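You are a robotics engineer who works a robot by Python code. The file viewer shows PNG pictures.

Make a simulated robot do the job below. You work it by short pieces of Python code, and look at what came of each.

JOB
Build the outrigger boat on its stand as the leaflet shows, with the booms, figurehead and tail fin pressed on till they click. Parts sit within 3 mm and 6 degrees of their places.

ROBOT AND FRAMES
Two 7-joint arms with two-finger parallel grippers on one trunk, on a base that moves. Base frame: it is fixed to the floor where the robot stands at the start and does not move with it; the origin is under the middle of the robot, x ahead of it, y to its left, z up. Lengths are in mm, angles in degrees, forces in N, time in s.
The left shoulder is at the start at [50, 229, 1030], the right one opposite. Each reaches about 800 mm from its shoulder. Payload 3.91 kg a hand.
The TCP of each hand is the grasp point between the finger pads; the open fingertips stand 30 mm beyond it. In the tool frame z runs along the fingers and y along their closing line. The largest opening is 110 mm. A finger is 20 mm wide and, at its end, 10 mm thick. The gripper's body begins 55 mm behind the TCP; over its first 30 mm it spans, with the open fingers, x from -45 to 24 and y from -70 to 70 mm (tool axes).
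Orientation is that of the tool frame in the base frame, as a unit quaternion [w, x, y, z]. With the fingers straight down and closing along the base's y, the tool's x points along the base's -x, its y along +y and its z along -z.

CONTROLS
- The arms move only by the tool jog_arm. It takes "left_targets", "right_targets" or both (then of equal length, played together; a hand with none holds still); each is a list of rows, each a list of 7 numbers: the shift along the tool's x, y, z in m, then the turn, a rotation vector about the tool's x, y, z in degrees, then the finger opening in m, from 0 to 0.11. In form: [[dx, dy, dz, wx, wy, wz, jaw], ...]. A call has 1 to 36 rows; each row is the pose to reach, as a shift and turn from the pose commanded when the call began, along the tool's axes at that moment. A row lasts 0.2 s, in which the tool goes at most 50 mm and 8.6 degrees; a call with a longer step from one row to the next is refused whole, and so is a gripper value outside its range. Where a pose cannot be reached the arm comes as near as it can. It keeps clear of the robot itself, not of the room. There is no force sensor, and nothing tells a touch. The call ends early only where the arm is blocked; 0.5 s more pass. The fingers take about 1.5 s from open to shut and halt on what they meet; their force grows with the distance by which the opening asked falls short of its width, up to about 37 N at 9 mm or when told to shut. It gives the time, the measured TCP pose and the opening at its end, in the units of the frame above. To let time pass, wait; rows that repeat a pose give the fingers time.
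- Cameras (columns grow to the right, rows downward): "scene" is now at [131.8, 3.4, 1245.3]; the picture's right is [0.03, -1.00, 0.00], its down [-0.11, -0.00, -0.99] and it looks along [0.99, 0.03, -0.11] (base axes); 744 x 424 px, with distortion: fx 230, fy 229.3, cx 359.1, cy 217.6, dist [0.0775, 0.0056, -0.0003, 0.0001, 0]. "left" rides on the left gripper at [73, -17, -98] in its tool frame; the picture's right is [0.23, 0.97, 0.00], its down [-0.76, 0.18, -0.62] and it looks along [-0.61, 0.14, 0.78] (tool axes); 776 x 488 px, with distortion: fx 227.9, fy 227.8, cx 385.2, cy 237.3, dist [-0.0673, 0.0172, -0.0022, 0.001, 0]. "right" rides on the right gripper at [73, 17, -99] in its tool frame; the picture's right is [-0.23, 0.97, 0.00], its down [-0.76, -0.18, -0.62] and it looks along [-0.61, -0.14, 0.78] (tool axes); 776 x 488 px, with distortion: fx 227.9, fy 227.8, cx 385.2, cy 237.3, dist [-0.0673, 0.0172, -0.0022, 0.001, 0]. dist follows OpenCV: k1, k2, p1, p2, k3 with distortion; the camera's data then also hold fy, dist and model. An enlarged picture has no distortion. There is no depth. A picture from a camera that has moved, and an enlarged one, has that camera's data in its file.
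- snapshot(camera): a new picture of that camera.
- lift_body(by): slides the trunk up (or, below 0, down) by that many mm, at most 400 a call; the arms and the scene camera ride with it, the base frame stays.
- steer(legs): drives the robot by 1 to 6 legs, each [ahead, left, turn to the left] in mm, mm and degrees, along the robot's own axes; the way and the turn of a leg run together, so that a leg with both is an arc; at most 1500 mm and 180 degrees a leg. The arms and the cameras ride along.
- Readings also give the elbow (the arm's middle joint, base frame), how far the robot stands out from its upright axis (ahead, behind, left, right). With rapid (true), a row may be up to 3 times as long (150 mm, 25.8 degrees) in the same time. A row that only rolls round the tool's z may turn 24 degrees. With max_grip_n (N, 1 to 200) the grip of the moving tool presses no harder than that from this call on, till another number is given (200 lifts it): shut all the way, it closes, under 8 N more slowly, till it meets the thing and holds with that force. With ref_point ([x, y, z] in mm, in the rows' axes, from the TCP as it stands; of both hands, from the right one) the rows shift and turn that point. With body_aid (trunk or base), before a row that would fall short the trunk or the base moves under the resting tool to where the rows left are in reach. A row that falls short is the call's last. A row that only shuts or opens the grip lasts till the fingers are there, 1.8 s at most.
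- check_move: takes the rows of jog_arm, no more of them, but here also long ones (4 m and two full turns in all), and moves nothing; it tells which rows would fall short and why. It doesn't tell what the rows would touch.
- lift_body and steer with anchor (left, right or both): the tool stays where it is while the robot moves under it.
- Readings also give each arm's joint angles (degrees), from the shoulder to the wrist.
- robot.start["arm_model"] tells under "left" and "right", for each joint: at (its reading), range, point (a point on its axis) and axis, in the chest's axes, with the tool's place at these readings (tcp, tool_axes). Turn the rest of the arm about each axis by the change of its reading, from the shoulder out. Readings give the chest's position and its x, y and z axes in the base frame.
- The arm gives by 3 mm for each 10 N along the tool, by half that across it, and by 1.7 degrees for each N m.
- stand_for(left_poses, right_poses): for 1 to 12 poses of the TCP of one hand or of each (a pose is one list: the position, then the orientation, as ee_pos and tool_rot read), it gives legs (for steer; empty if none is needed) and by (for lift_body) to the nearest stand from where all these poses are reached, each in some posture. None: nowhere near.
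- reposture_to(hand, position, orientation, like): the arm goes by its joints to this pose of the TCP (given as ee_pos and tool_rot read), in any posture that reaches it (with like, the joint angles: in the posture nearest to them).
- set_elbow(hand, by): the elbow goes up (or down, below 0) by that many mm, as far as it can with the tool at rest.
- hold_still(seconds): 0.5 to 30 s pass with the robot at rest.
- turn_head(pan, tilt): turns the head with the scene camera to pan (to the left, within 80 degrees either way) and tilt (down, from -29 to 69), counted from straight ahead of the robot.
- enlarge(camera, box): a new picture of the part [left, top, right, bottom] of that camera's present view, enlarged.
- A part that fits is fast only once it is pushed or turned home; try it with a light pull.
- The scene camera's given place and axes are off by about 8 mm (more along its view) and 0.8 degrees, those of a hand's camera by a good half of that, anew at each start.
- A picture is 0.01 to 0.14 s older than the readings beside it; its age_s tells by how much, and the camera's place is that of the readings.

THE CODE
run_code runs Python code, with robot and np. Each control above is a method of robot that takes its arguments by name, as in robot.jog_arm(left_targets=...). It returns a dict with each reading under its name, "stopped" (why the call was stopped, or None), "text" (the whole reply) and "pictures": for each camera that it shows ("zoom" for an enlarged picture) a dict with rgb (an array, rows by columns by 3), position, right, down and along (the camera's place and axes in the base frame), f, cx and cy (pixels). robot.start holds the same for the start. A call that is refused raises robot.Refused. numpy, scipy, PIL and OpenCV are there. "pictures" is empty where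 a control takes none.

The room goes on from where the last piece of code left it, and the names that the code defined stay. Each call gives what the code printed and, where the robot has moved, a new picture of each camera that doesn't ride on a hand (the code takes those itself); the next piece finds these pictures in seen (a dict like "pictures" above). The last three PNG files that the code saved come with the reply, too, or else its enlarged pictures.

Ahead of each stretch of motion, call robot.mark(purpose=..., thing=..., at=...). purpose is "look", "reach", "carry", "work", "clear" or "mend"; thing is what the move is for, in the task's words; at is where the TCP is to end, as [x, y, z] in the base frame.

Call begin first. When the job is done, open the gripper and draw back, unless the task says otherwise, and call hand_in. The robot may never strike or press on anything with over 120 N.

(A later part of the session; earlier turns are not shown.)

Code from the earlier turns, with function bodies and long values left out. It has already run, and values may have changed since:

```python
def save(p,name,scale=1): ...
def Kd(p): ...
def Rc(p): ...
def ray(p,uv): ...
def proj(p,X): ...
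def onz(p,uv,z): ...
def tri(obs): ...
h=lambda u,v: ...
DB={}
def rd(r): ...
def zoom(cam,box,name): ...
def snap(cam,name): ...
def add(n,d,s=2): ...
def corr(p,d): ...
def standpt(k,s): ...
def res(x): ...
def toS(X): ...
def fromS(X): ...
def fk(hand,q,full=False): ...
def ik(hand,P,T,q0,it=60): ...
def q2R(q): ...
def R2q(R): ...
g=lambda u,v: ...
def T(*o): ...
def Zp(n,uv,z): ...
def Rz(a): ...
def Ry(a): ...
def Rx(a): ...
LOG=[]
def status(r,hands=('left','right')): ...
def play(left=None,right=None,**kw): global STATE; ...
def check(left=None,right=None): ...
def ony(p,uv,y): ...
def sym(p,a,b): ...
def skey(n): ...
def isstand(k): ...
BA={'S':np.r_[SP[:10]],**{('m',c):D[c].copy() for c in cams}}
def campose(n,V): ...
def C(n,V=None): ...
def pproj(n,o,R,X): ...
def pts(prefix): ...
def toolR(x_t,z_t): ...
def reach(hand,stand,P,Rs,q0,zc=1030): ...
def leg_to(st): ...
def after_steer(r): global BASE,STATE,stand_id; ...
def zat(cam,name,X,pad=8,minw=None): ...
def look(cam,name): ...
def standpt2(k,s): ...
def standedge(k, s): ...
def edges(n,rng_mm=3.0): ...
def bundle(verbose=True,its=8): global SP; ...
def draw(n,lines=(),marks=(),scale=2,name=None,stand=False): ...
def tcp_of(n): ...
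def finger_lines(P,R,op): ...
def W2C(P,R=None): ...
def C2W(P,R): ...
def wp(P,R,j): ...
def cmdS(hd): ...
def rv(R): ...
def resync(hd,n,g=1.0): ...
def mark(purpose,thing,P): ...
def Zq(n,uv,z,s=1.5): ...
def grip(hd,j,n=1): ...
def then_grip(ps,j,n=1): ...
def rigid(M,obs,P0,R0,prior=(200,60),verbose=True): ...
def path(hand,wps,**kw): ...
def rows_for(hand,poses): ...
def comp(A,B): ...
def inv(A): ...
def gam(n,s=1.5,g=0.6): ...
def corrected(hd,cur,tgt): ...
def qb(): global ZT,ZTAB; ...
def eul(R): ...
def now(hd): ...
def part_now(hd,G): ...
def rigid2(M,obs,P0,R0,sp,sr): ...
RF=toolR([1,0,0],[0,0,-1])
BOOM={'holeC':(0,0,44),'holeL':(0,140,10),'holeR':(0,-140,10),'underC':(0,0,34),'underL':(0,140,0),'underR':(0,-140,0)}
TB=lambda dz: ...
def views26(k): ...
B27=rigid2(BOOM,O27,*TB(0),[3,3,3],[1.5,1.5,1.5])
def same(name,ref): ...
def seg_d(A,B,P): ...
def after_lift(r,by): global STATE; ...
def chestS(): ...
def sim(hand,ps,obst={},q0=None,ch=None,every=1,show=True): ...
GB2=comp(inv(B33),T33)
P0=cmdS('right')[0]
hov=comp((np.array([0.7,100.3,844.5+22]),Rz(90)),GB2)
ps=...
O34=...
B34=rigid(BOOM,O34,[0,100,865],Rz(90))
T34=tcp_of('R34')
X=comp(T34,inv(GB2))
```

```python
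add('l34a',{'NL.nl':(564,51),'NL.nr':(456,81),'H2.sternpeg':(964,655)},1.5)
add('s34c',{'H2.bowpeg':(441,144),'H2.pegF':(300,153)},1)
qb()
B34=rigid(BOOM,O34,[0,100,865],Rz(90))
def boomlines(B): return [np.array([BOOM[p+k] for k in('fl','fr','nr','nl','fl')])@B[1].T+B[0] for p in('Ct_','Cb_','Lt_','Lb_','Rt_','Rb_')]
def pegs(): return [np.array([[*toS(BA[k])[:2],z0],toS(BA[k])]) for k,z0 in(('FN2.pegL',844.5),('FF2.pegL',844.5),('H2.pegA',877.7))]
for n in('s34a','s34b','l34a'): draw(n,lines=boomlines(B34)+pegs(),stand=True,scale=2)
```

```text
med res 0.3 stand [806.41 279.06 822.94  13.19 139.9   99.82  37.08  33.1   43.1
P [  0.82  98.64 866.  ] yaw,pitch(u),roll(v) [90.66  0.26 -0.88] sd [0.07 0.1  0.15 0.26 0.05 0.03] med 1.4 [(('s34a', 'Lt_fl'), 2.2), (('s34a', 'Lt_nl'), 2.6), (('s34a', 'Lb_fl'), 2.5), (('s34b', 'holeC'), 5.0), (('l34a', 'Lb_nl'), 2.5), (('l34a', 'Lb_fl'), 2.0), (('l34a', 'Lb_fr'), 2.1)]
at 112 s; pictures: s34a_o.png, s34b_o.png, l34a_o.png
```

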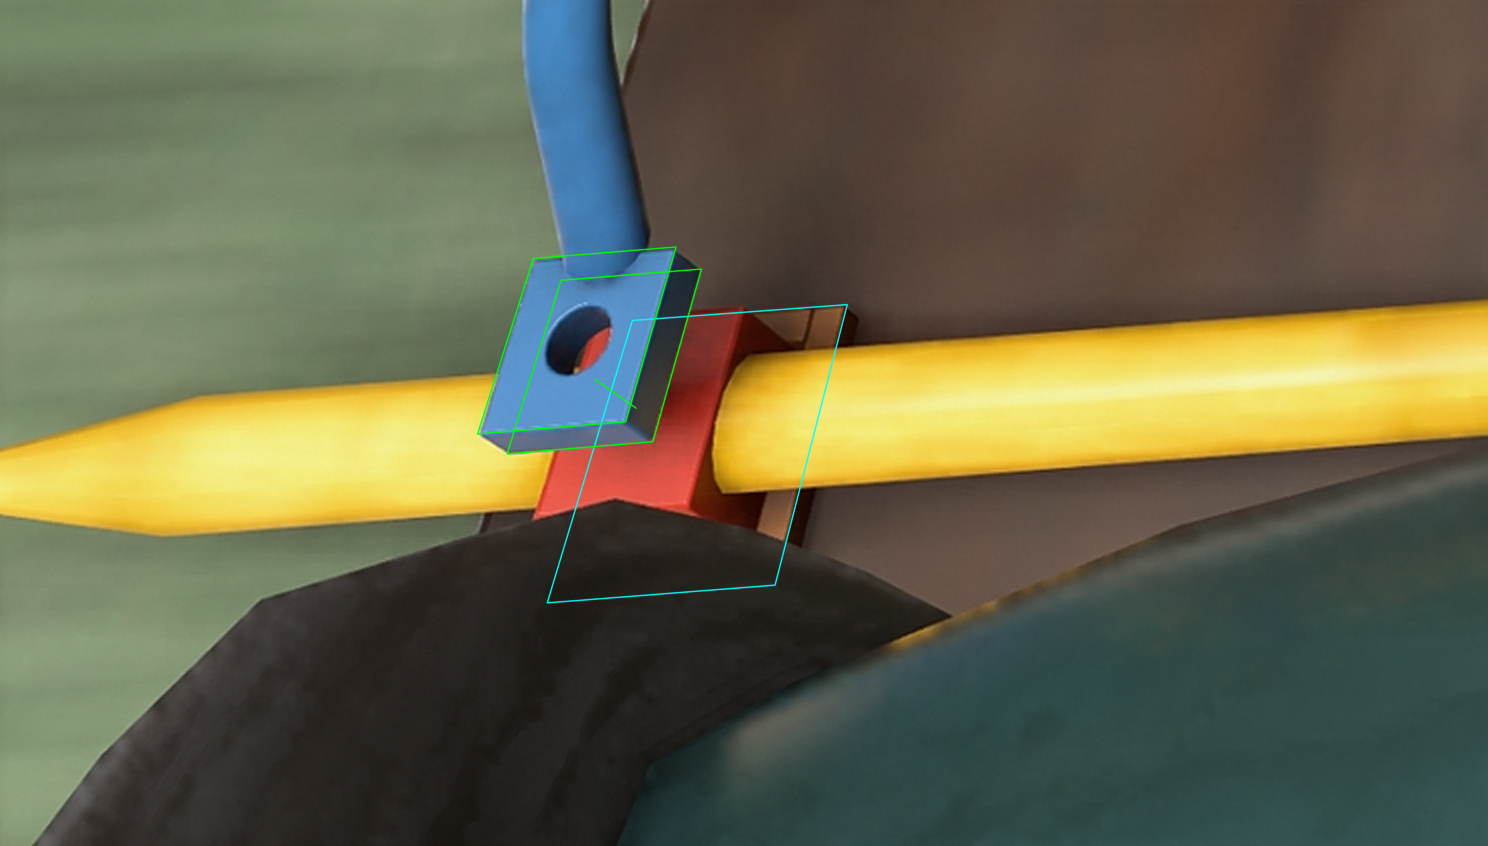

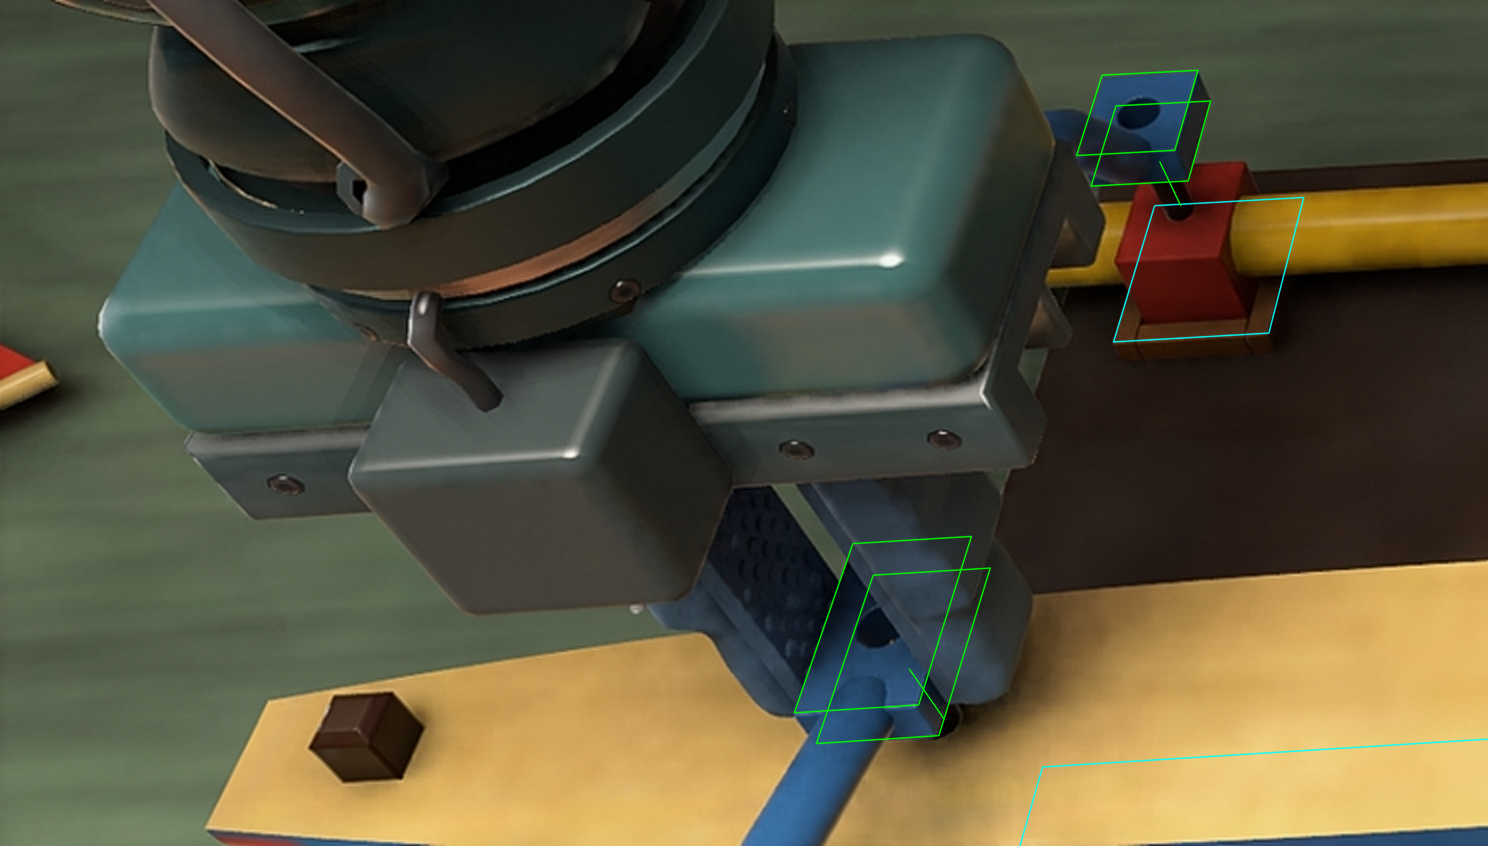

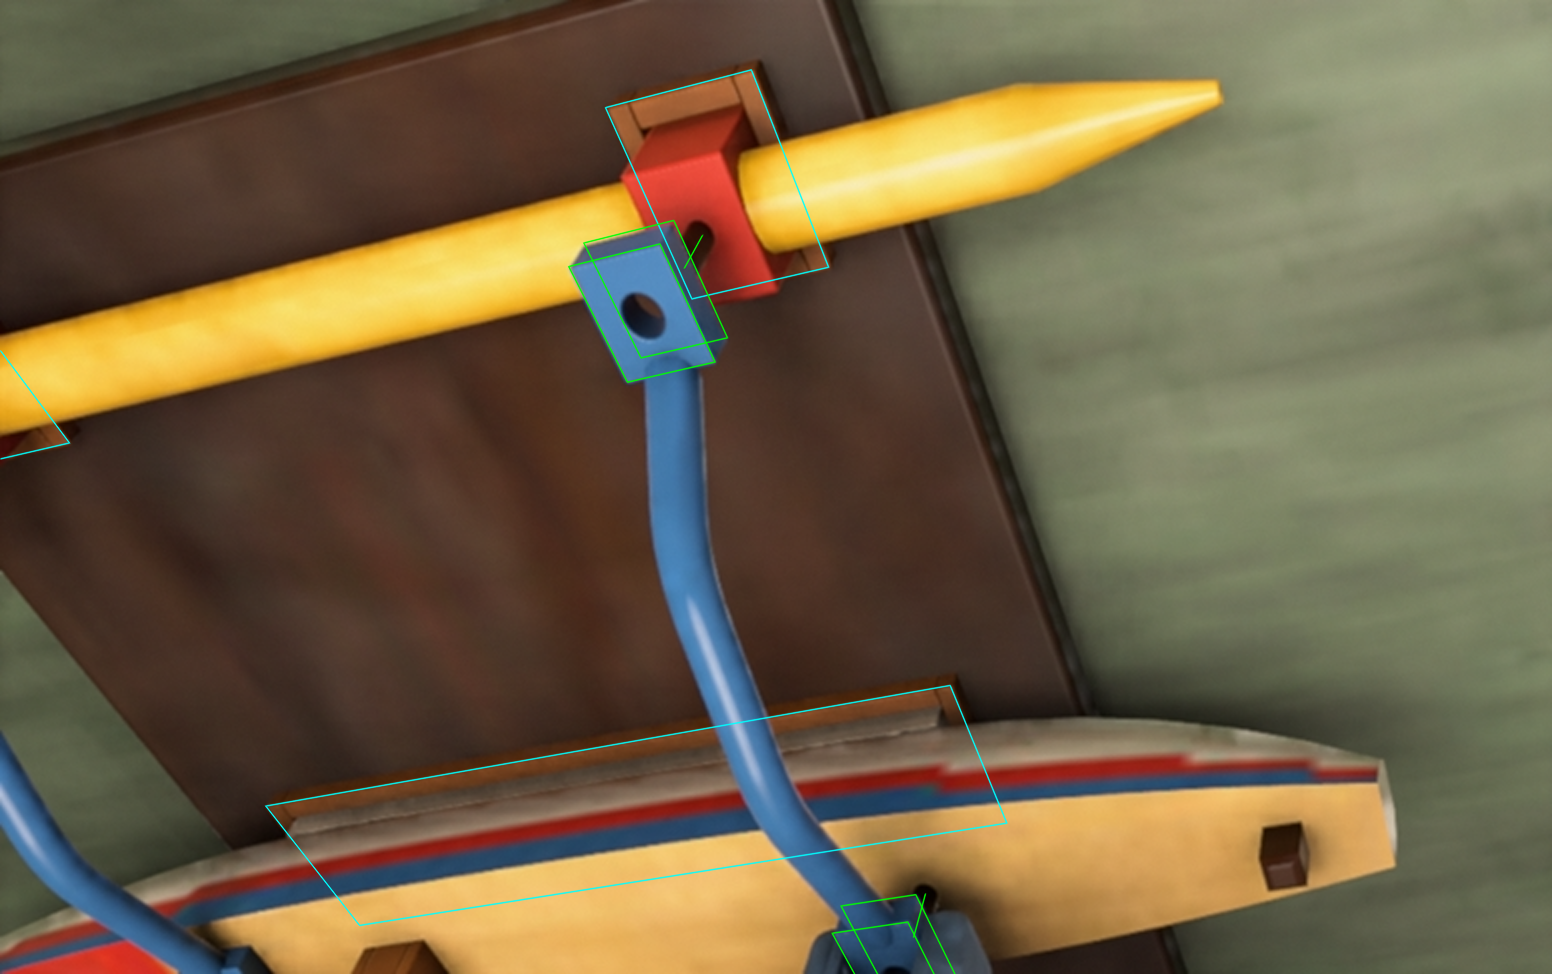

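```python
B34=rigid2(BOOM,O34,[0,100,865],Rz(90),[50,50,50],[0.02,2,2])
tgt=(np.array([0.5,100.1,861.0]),Rz(89.85))
Pn,Rn=corrected('right',B34,tgt); print(Pn-cmdS('right')[0],rv(Rn@cmdS('right')[1].T))
mark('carry','boom',Pn-[0,0,17])
play(right=path('right',[wp(Pn,Rn,0)],v=20,w=4))
look('scene','S35');look('left','L35')
zat('scene','s35a',[[-140,100,870],[-140,60,820],[-140,130,820]],pad=6)
zat('scene','s35b',[[140,100,880],[0,100,880],[0,195,890]],pad=6)
zat('left','l35a',[[-140,100,860],[0,100,890],[-160,100,820]],pad=6)
gam('s35a');gam('s35b');gam('l35a')
```

```text
P [  0.84  98.47 865.9 ] yaw,pitch(u),roll(v) [90.65  0.27 -0.01] sd [0.07 0.08 0.15 0.02 0.05 0.03] med 1.44 [(('s34a', 'Lt_nr'), 2.1), (('s34a', 'Lt_nl'), 2.7), (('s34a', 'Lb_fl'), 3.3), (('s34b', 'Ct_fl'), 2.3), (('s34b', 'Ct_nl'), 2.8), (('s34b', 'holeC'), 3.6), (('l34a', 'Lb_nl'), 2.3), (('l34a', 'Lb_fl'), 2.0), (('l34a', 'Lb_fr'), 2.1)]
[-0.62  1.62 -4.89] [-0.   -0.27 -0.8 ]
t=112.9 stopped=None
 right: S=[  2.04 100.83 926.8 ] err(S)=[ 0.13 -1.45 -0.11] rot=[-0.01 -0.17  0.17] open=19.0 q=[88.7, 4.1, -104.0, 76.8, -88.3, 76.4, 101.9] elbow=[  37.71 -185.76 1187.5 ]
 chest=[463.3, 36.1, 1201.8] base=[464.4, 38.6, 42.0]
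["right joints allow a turn about the tool's z of: [70.0, -270.0]"]
at 113 s; pictures: scene, s35a.png, s35b.png, l35a.png
```

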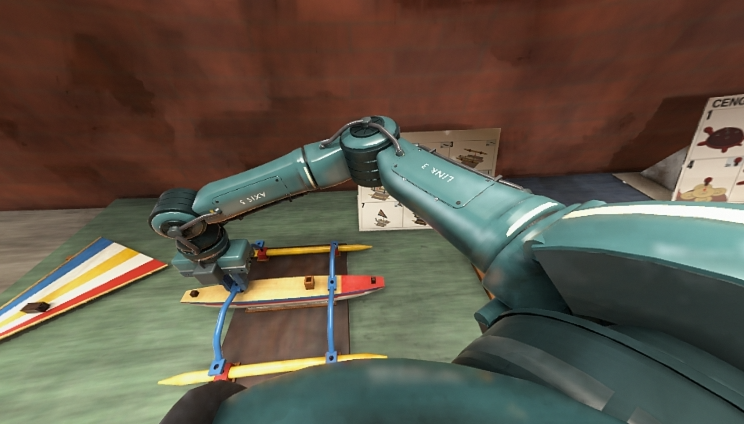

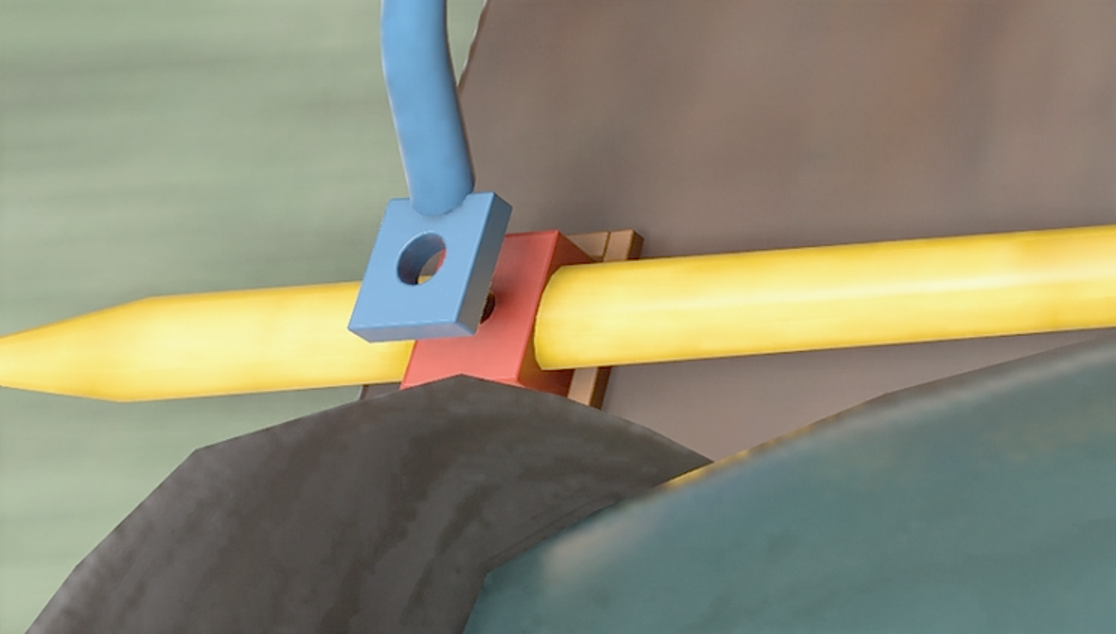

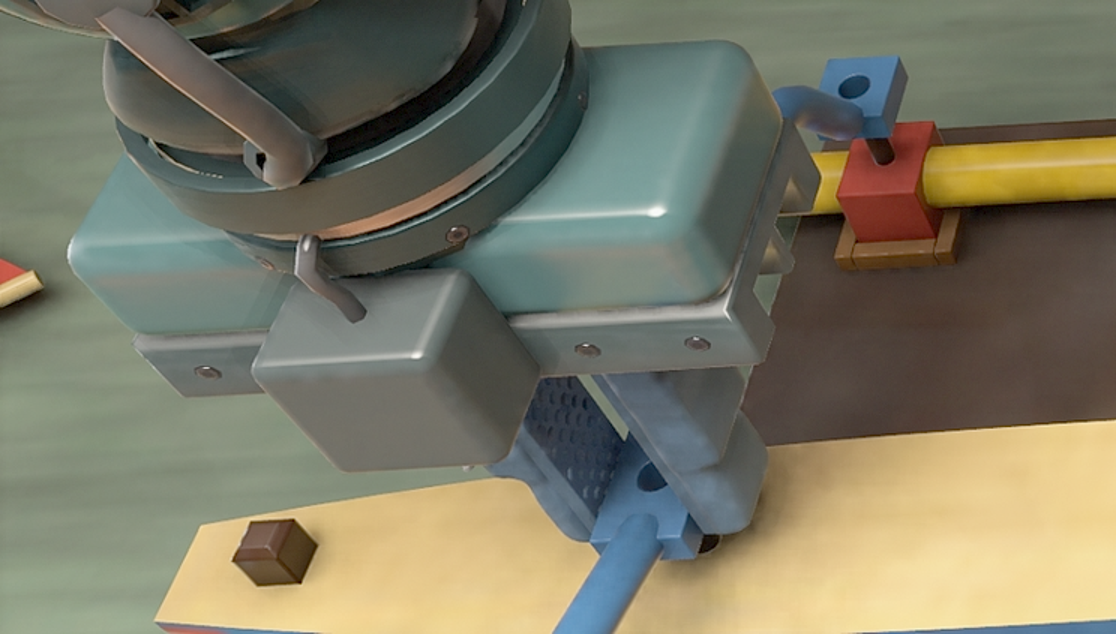

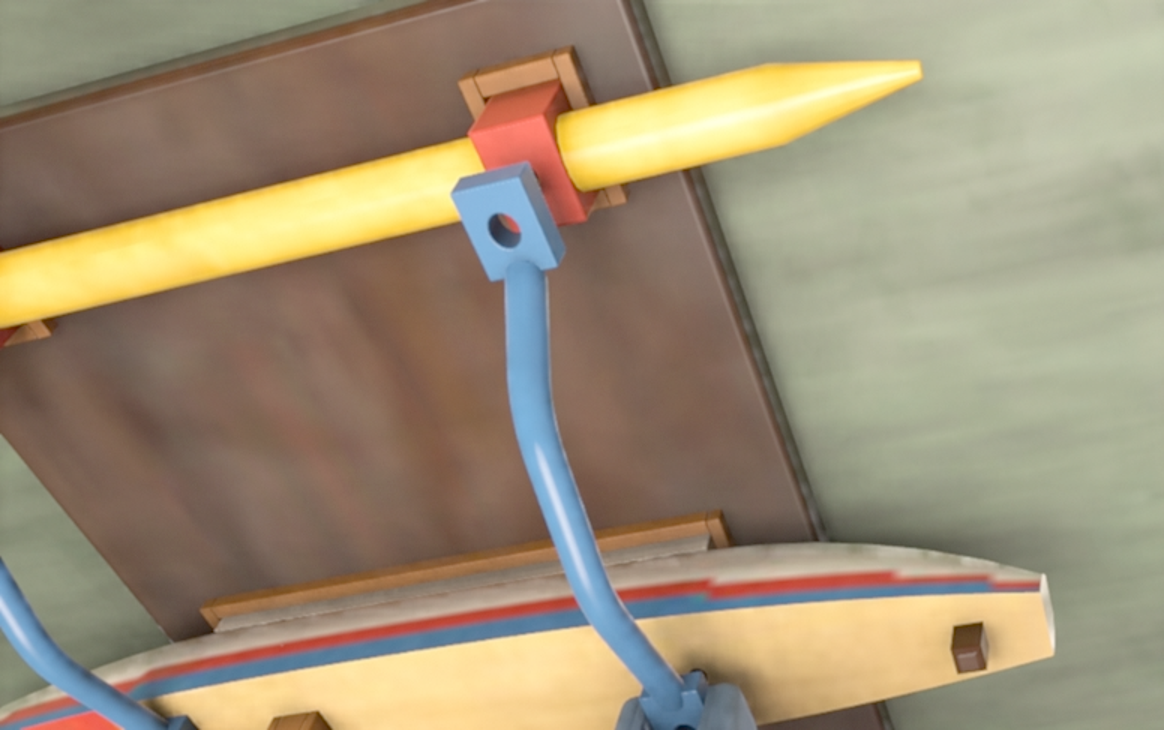

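```python
add('l35a',{'NL.nl':(568,51),'NL.nr':(458,81),'C.nl':(719,517),'C.nr':(199,608),'H2.sternpeg':(968,660),'FN2.tipL':(920,69)},1.5); edges('l35a'); qb()
O35=[('s34a',1.5,{'holeL':(421,258),'Lt_fr':(388,200),'Lt_nr':(495,192),'Lt_fl':(347,327),'Lt_nl':(459,321),'Lb_fl':(367,342),'Lb_nl':(475,335),'Lb_nr':(512,206)}),
('s34b',1.5,{'holeR':(853,87),'Rt_fr':(827,60),'Rt_nr':(900,56),'Rt_nl':(884,115),'Rb_nl':(892,137),'Rb_nr':(908,77),'Ct_fl':(589,541),'Cb_nl':(694,559),'Ct_nl':(681,537)}),
('l35a',1.5,{'holeL':(505,230),'Lt_nl':(451,194),'Lt_fl':(519,175),'Lt_fr':(559,265),'Lt_nr':(490,282),'Lb_nl':(460,179),'Lb_fl':(527,162),'Lb_fr':(565,251)})]
B35=rigid2(BOOM,O35,[0,100,862],Rz(90),[50,50,50],[0.02,2,2])
for k,pk in(('underL','FN2.pegL'),('underC','H2.pegA'),('underR','FF2.pegL')): print(k,(B35[1]@BOOM[k]+B35[0]).round(1),toS(BA[pk]).round(1))
```

```text
med res 0.3 stand [806.49 279.08 822.87  13.18 139.92  99.84  37.09  33.11  43.1
P [  1.45 100.77 863.17] yaw,pitch(u),roll(v) [89.94 -0.13 -0.  ] sd [0.07 0.09 0.14 0.02 0.05 0.03] med 1.36 [(('s34a', 'Lt_nl'), 2.9), (('s34b', 'Rt_nl'), 2.0), (('l35a', 'Lb_nl'), 2.2), (('l35a', 'Lb_fl'), 2.0), (('l35a', 'Lb_fr'), 2.1)]
underL [-138.5  100.9  862.9] [-139.6  101.3  859.4]
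underC [  1.4 100.8 897.2] [  1.2  99.4 894.6]
underR [141.4 100.6 863.5] [140.4 100.1 859.6]
at 113 s; pictures: none, as the robot has not moved
```

```python
for s,c in LOG[-18:]:
    print(s['clock'],'cmd',toS(c['right'][0]).round(1),round(c['right'][2]*1000),'read',toS(s['right_ee_pos']).round(1),s['right_opening'],s['chest position'][2])
```

```text
66.5 cmd [ -20.  -270.3 1020. ] 32 read [ -23.2 -271.8 1023. ] 31.4 1032.6
68.9 cmd [ -20.  -270.3 1020. ] 32 read [ -23.2 -271.8 1023. ] 31.4 1032.1
70.4 cmd [ -20.  -270.3 1020. ] 32 read [ -23.2 -271.7 1023. ] 31.4 1032.1
71.4 cmd [ -20.  -270.3 1020. ] 32 read [ -23.2 -271.8 1023. ] 31.4 1032.1
76.0 cmd [ -53.6 -155.  1035.8] 34 read [ -54.6 -155.7 1036.9] 34.0 1031.8
77.7 cmd [ -35.6 -127.9 1008.5] 30 read [ -37.3 -126.3 1008.4] 30.0 1031.1
78.7 cmd [ -35.6 -127.9 1008.5] 0 read [ -37.3 -126.3 1008.3] 18.8 1031.1
79.3 cmd [ -35.6 -127.9 1008.5] 0 read [ -37.3 -126.4 1008.2] 18.8 1031.1
83.4 cmd [   1.  -100.2  932.9] 0 read [  -0.5 -102.1  933.2] 18.8 1031.3
85.2 cmd [  1.  -99.7 912.7] 0 read [   0.  -101.6  914.6] 18.8 1031.3
86.8 cmd [  1.  -99.7 898.7] 0 read [  -0.4 -100.2  909.6] 18.8 1030.7
88.9 cmd [  1.  -99.7 913.2] 0 read [  0.6 -99.6 913.6] 18.8 1030.4
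90.9 cmd [  1.  -99.7 906. ] 32 read [   1.7 -102.5  908.6] 32.2 1030.4
96.9 cmd [ -15.4  121.6 1076. ] 32 read [ -19.3  118.8 1076.5] 31.8 1200.5
103.6 cmd [ 231.8 -646.8  906. ] 32 read [ 232.2 -649.5  907.3] 31.8 1201.0
105.6 cmd [ 230.3 -644.8  863.4] 0 read [ 230.5 -646.1  862.8] 19.0 1197.1
112.1 cmd [  2.4 100.7 931.8] 0 read [  1.5  98.7 929.3] 19.0 1201.8
112.9 cmd [  1.8 102.3 926.9] 0 read [  2.  100.8 926.8] 19.0 1201.8
at 113 s; pictures: none, as the robot has not moved
```

```python
Pc,Rn=cmdS('right'); Pn=Pc+[-0.8,-0.5,-14.5]
mark('carry','boom',Pn-[0,0,4])
play(right=path('right',[wp(Pc+[-0.8,-0.5,-2],Rn,0),wp(Pn,Rn,0)],v=18))
def views(k):
    look('scene',f'S{k}');look('left',f'L{k}')
    zat('scene',f's{k}a',[[-140,100,870],[-140,60,820],[-140,130,820]],pad=6)
    zat('scene',f's{k}b',[[140,100,880],[0,100,880],[0,195,890]],pad=6)
    zat('left',f'l{k}a',[[-140,100,860],[0,100,890],[-160,100,820]],pad=6)
    gam(f's{k}a');gam(f's{k}b');gam(f'l{k}a')
views(36)
```

```text
t=114.6 stopped=None
 right: S=[ -0.07 101.81 911.6 ] err(S)=[-1.1   0.04 -0.81] rot=[ 0.1  -0.04  0.29] open=19.0 q=[87.2, 3.6, -104.9, 75.9, -89.4, 75.1, 101.8] elbow=[  37.82 -184.98 1180.9 ]
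 chest=[463.3, 36.0, 1201.8] base=[464.4, 38.6, 42.0]
["right joints allow a turn about the tool's z of: [70.0, -270.0]"]
at 115 s; pictures: scene, s36a.png, s36b.png, l36a.png
```

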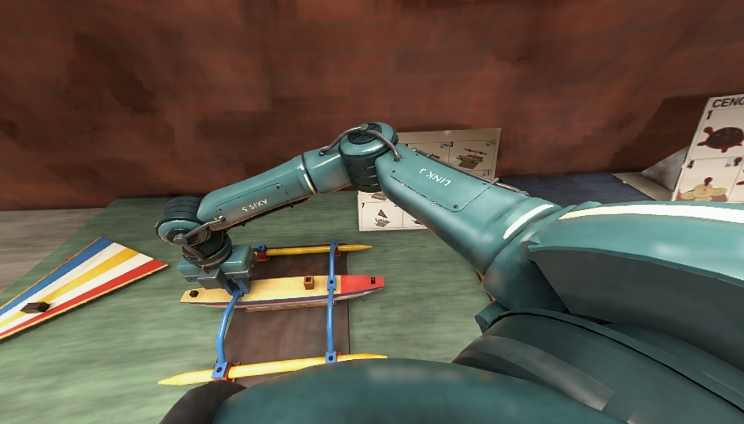

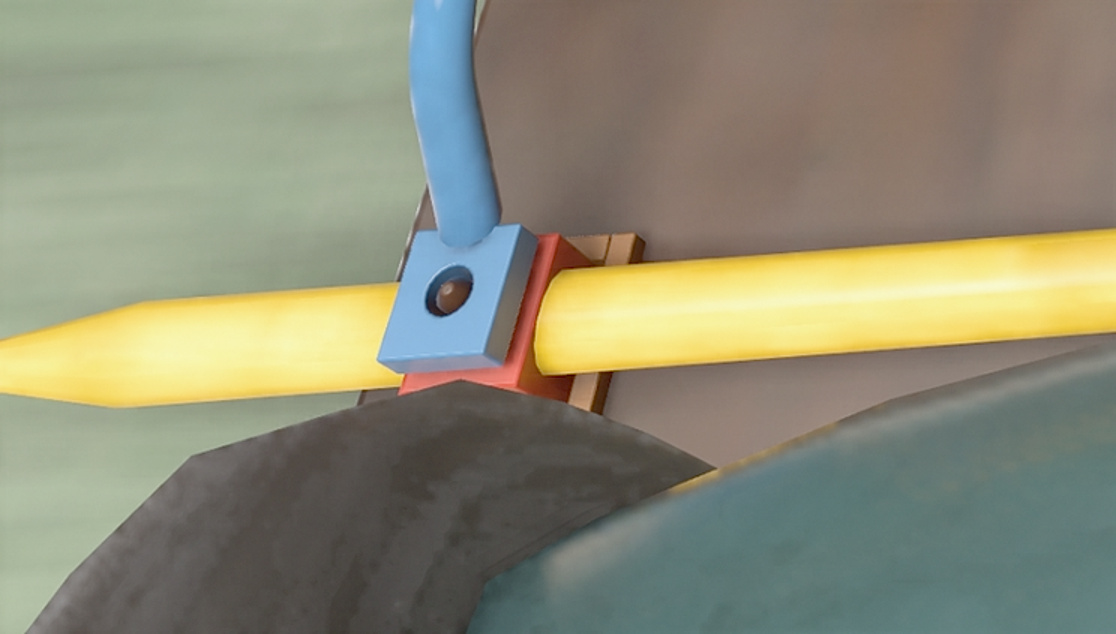

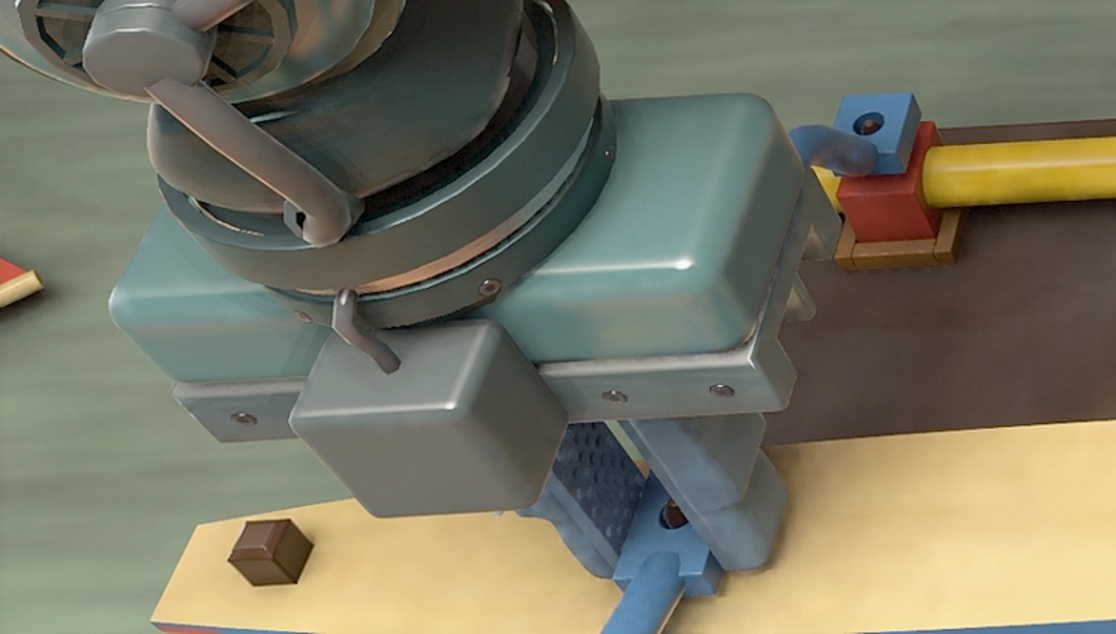

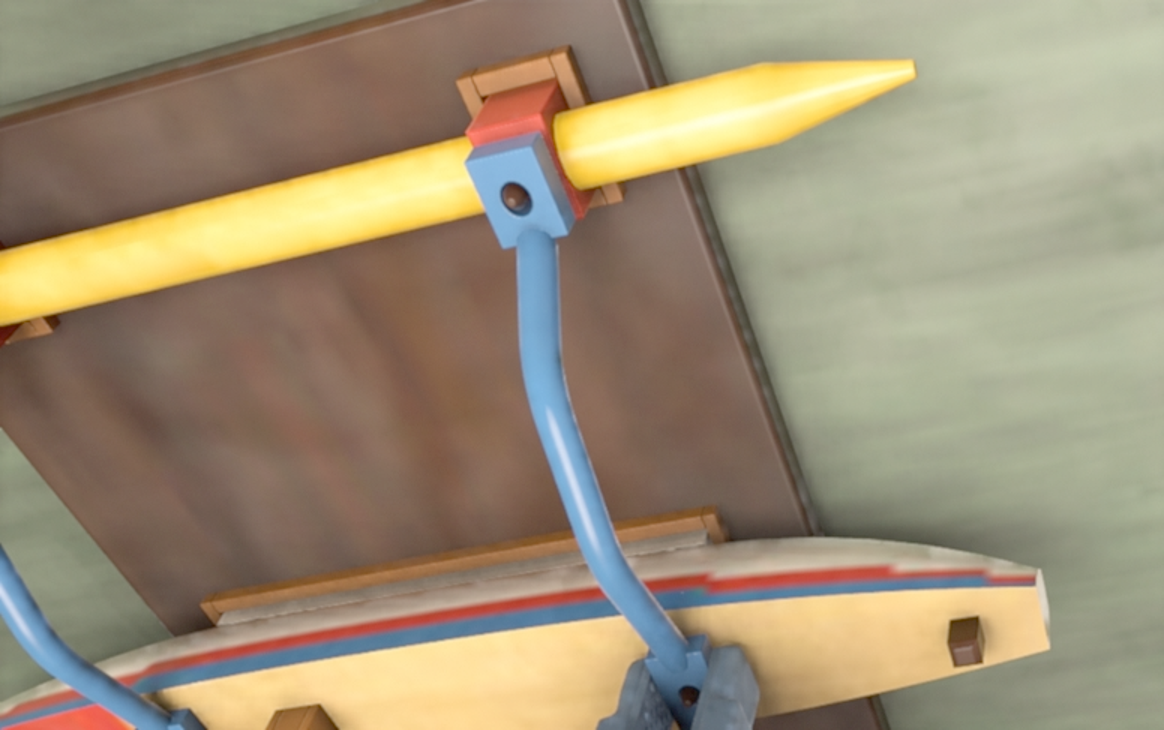

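```python
Pc,Rn=cmdS('right'); Pn=np.array([Pc[0]+0.2,Pc[1]-0.8,897.3])
mark('work','boom',[Pn[0],Pn[1],908])
play(right=path('right',[wp(Pn,Rn,0)],v=20))
views(37)
```

```text
t=115.9 stopped=None
 right: S=[  0.14 100.94 908.4 ] err(S)=[-1.09 -0.03 11.1 ] rot=[ 0.34 -0.13  0.29] open=19.0 q=[86.6, 3.7, -105.0, 75.5, -89.7, 74.5, 101.5] elbow=[  35.44 -187.71 1178.5 ]
 chest=[462.4, 34.1, 1201.0] base=[464.4, 38.5, 42.0]
["right joints allow a turn about the tool's z of: [70.0, -270.0]"]
at 116 s; pictures: scene, s37a.png, s37b.png, l37a.png
```

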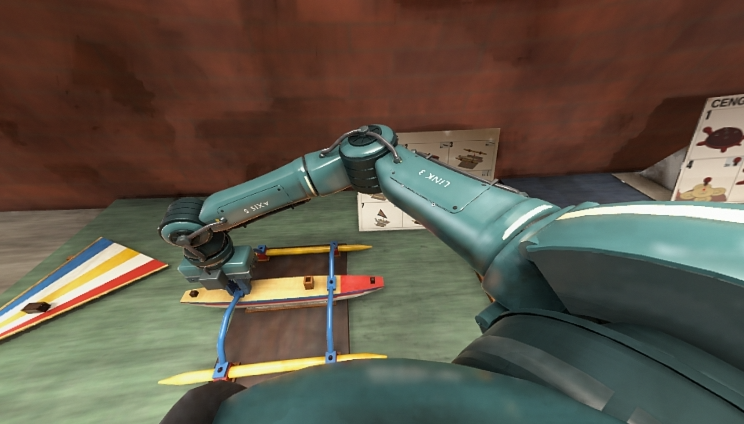

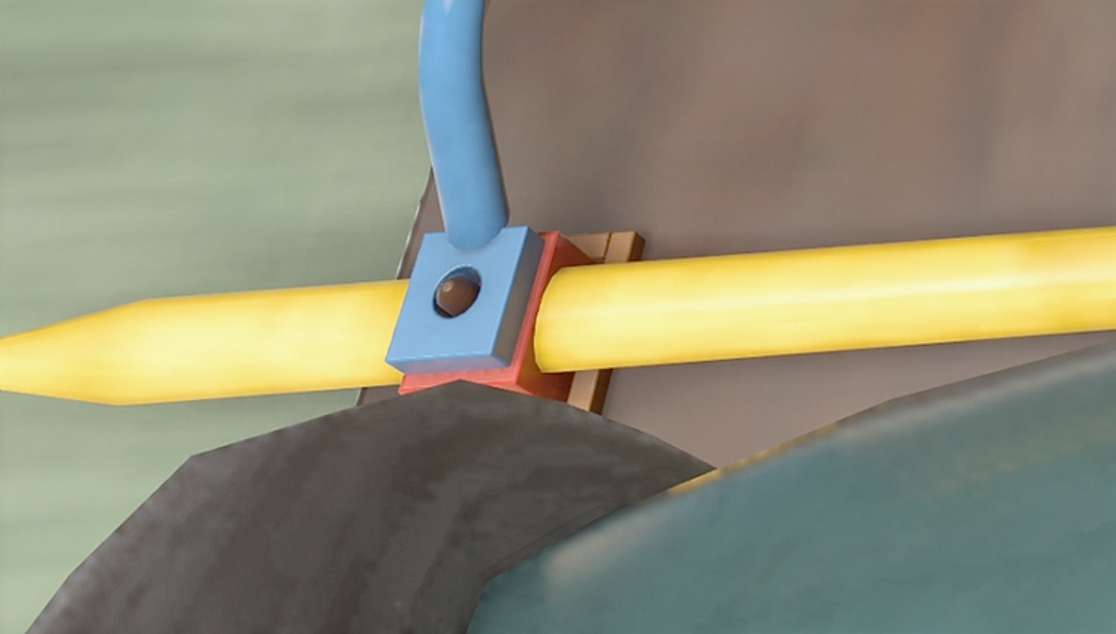

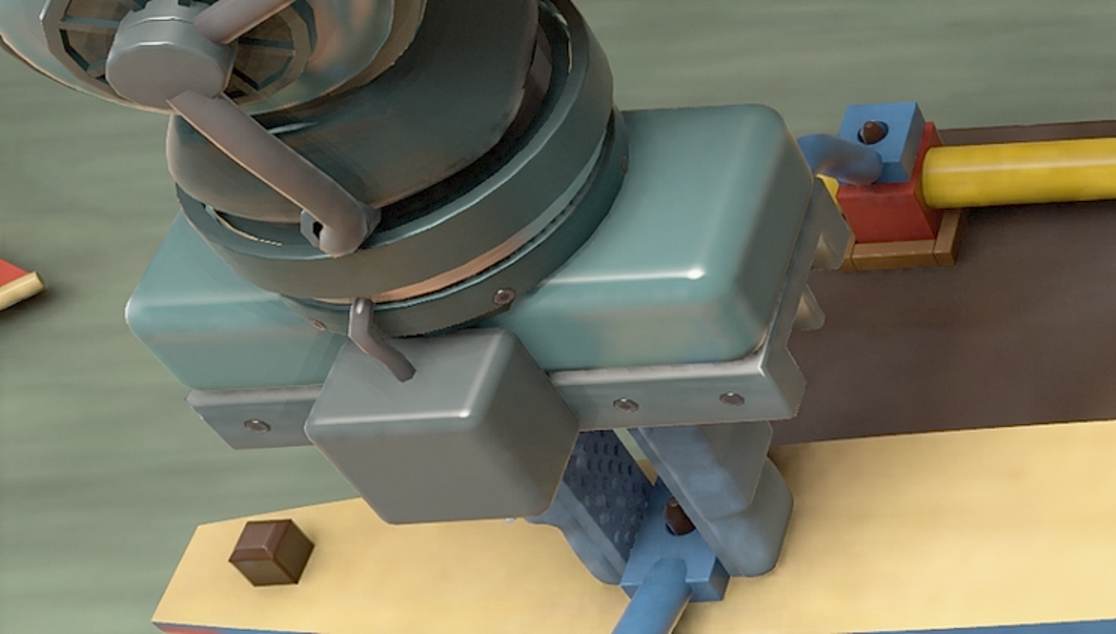

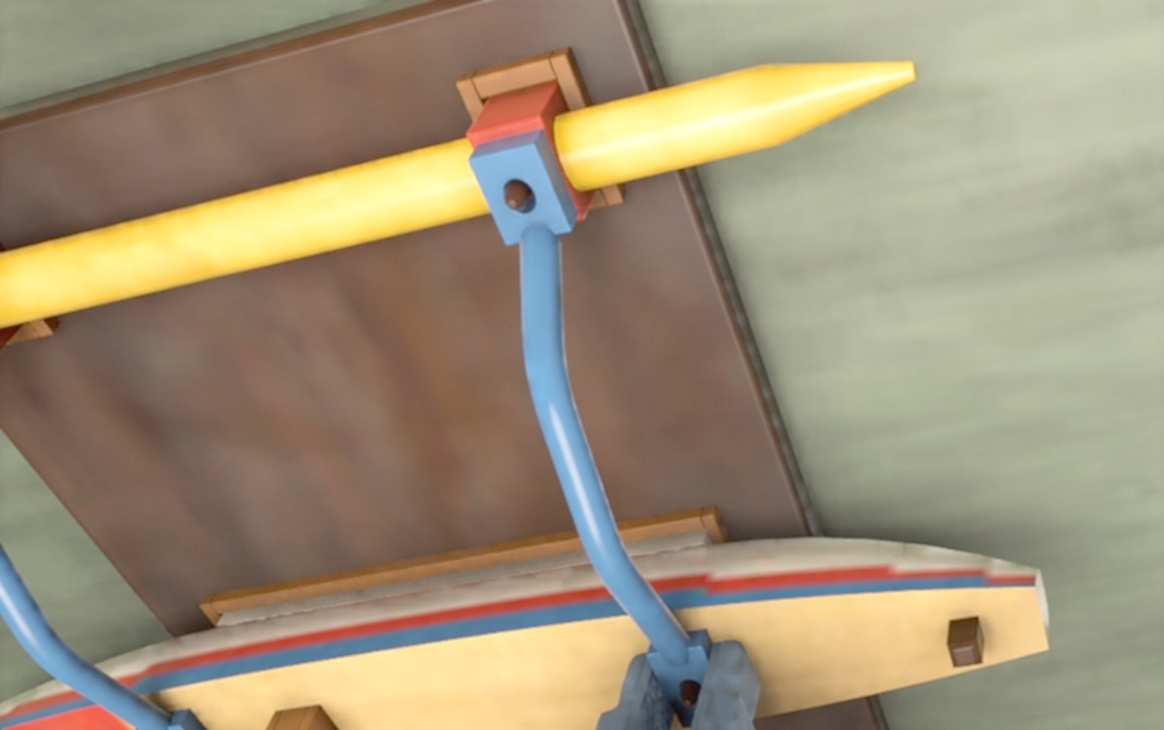

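```python
Pc,Rn=cmdS('right'); Pn=np.array([Pc[0],Pc[1],912.3])
mark('work','boom',Pn)
play(right=path('right',[wp(Pn,Rn,0)],v=20))
views(38)
```

```text
t=117.3 stopped=None
 right: S=[  0.53  99.11 912.8 ] err(S)=[-0.7  -1.87  0.5 ] rot=[ 0.01 -0.28  0.29] open=19.0 q=[87.3, 3.9, -104.8, 76.2, -89.4, 75.2, 101.9] elbow=[  39.06 -186.71 1180.6 ]
 chest=[463.1, 35.4, 1201.1] base=[464.4, 38.5, 42.0]
["right joints allow a turn about the tool's z of: [70.0, -270.0]"]
at 117 s; pictures: scene, s38a.png, s38b.png, l38a.png
```

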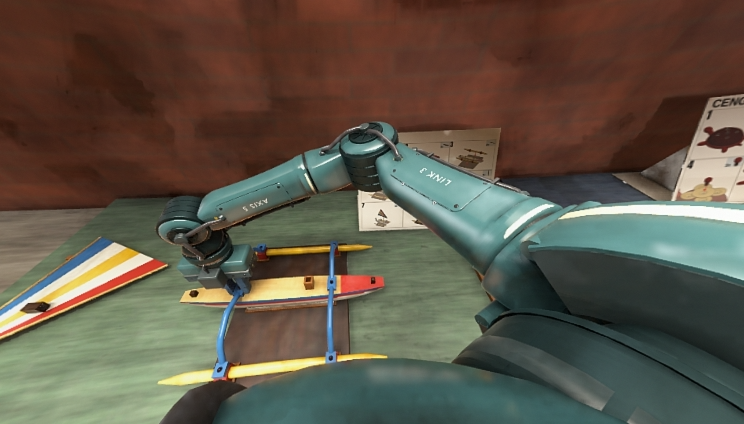

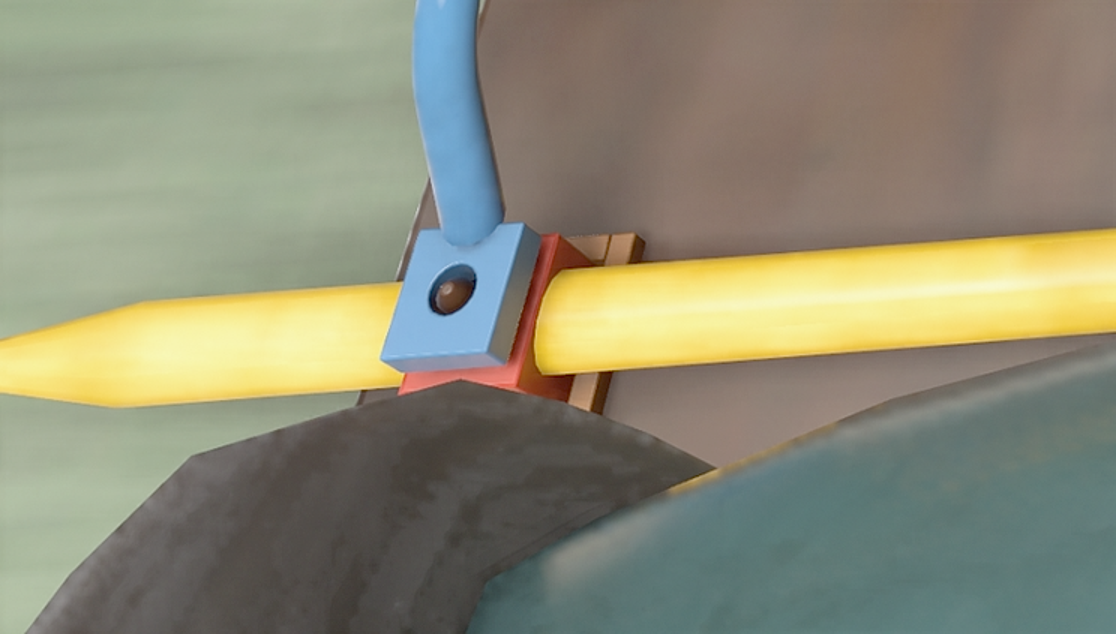

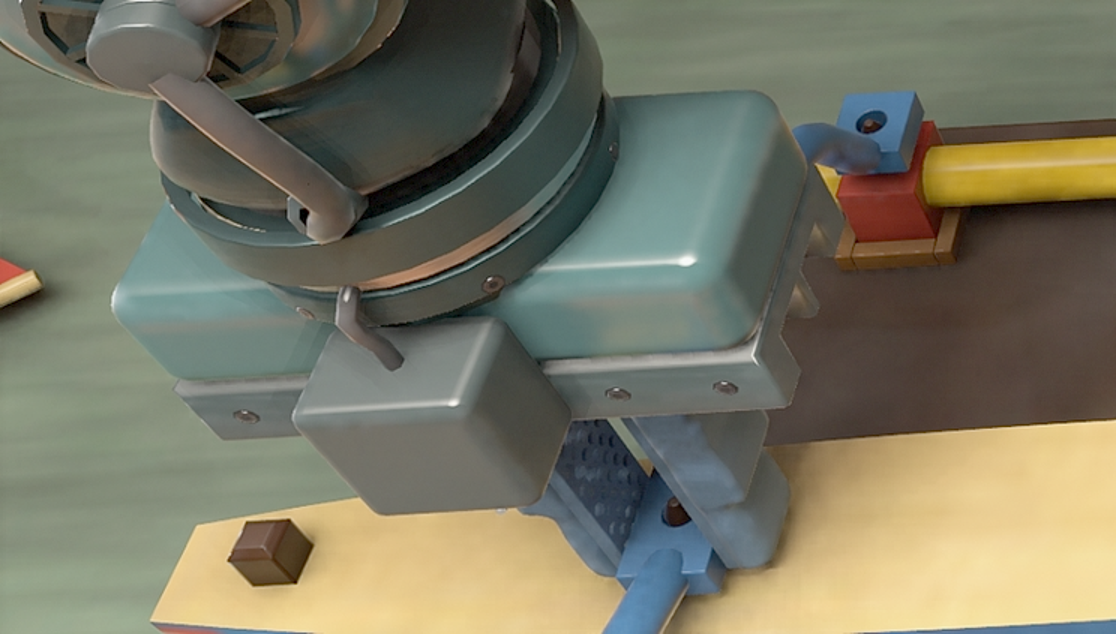

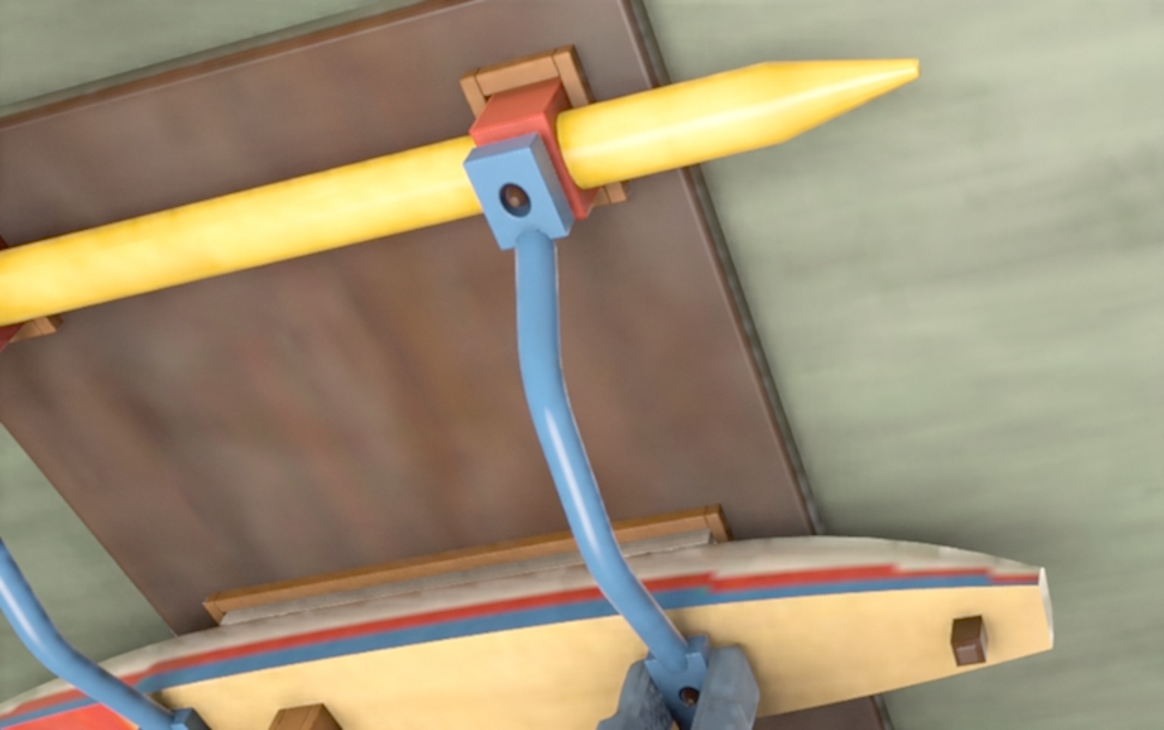

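```python
add('s37a',{'NL.fr':(636,231),'FN2.pegL':(446,286)},1.5)
add('s37b',{'FL.nl':(834,259),'FL.nr':(953,250),'FF2.pegL':(868,124)},1.5)
add('l37a',{'NL.nl':(564,52),'NL.nr':(456,82),'C.nl':(715,513),'C.nr':(200,603),'FN2.tipL':(915,70),'FN2.pegL':(512,199)},1.5); edges('l37a'); qb()
O37=[('s37a',1.5,{'Lt_fr':(423,234),'Lt_nr':(528,226),'Lt_fl':(385,361),'Lt_nl':(494,355),'Lb_fl':(398,374),'Lb_nl':(510,366),'Lb_nr':(543,239)}),
('s37b',1.5,{'Rt_fr':(846,105),'Rt_nr':(917,101),'Rt_nl':(901,161),'Rb_nl':(909,182),'Rb_nr':(925,121),'Ct_fl':(619,585),'Cb_nl':(721,600),'Ct_nl':(709,581)}),
('l37a',1.5,{'Lt_nl':(469,160),'Lt_fl':(533,143),'Lt_fr':(571,229),'Lt_nr':(505,245),'Lb_nl':(476,147),'Lb_fl':(541,130),'Lb_fr':(577,216)})]
B37=rigid2(BOOM,O37,[0,100,845],Rz(90),[50,50,50],[0.02,2,2])
print(B27[0],eul(B27[1]))
zat('scene','s38c',[[0,100,880],[0,125,880],[0,75,900]],pad=2); gam('s38c',2)
zat('left','l38c',[[0,100,880],[0,125,880],[0,75,900]],pad=2); gam('l38c',2)
look('right','R38'); zat('right','r38c',[[0,100,880],[0,130,880],[0,70,900],[30,100,870]],pad=10); gam('r38c',2)
```

```text
med res 0.31 stand [806.49 279.09 822.87  13.19 139.92  99.83  37.1   33.11  43.
  bad l37a [('FN2.pegL', np.float64(2.2))] 0/2 edges
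P [  0.75 100.85 844.89] yaw,pitch(u),roll(v) [89.9  -0.11 -0.  ] sd [0.08 0.09 0.17 0.02 0.06 0.04] med 1.41 [(('s37a', 'Lt_nl'), 2.9), (('s37a', 'Lb_fl'), 4.8), (('s37a', 'Lb_nr'), 2.5), (('l37a', 'Lt_nl'), 2.3), (('l37a', 'Lb_nl'), 2.6), (('l37a', 'Lb_fl'), 2.3)]
[   0.66 -100.36  845.  ] [89.93 -0.22  0.33]
at 117 s; pictures: s38c.png, l38c.png, r38c.png
```

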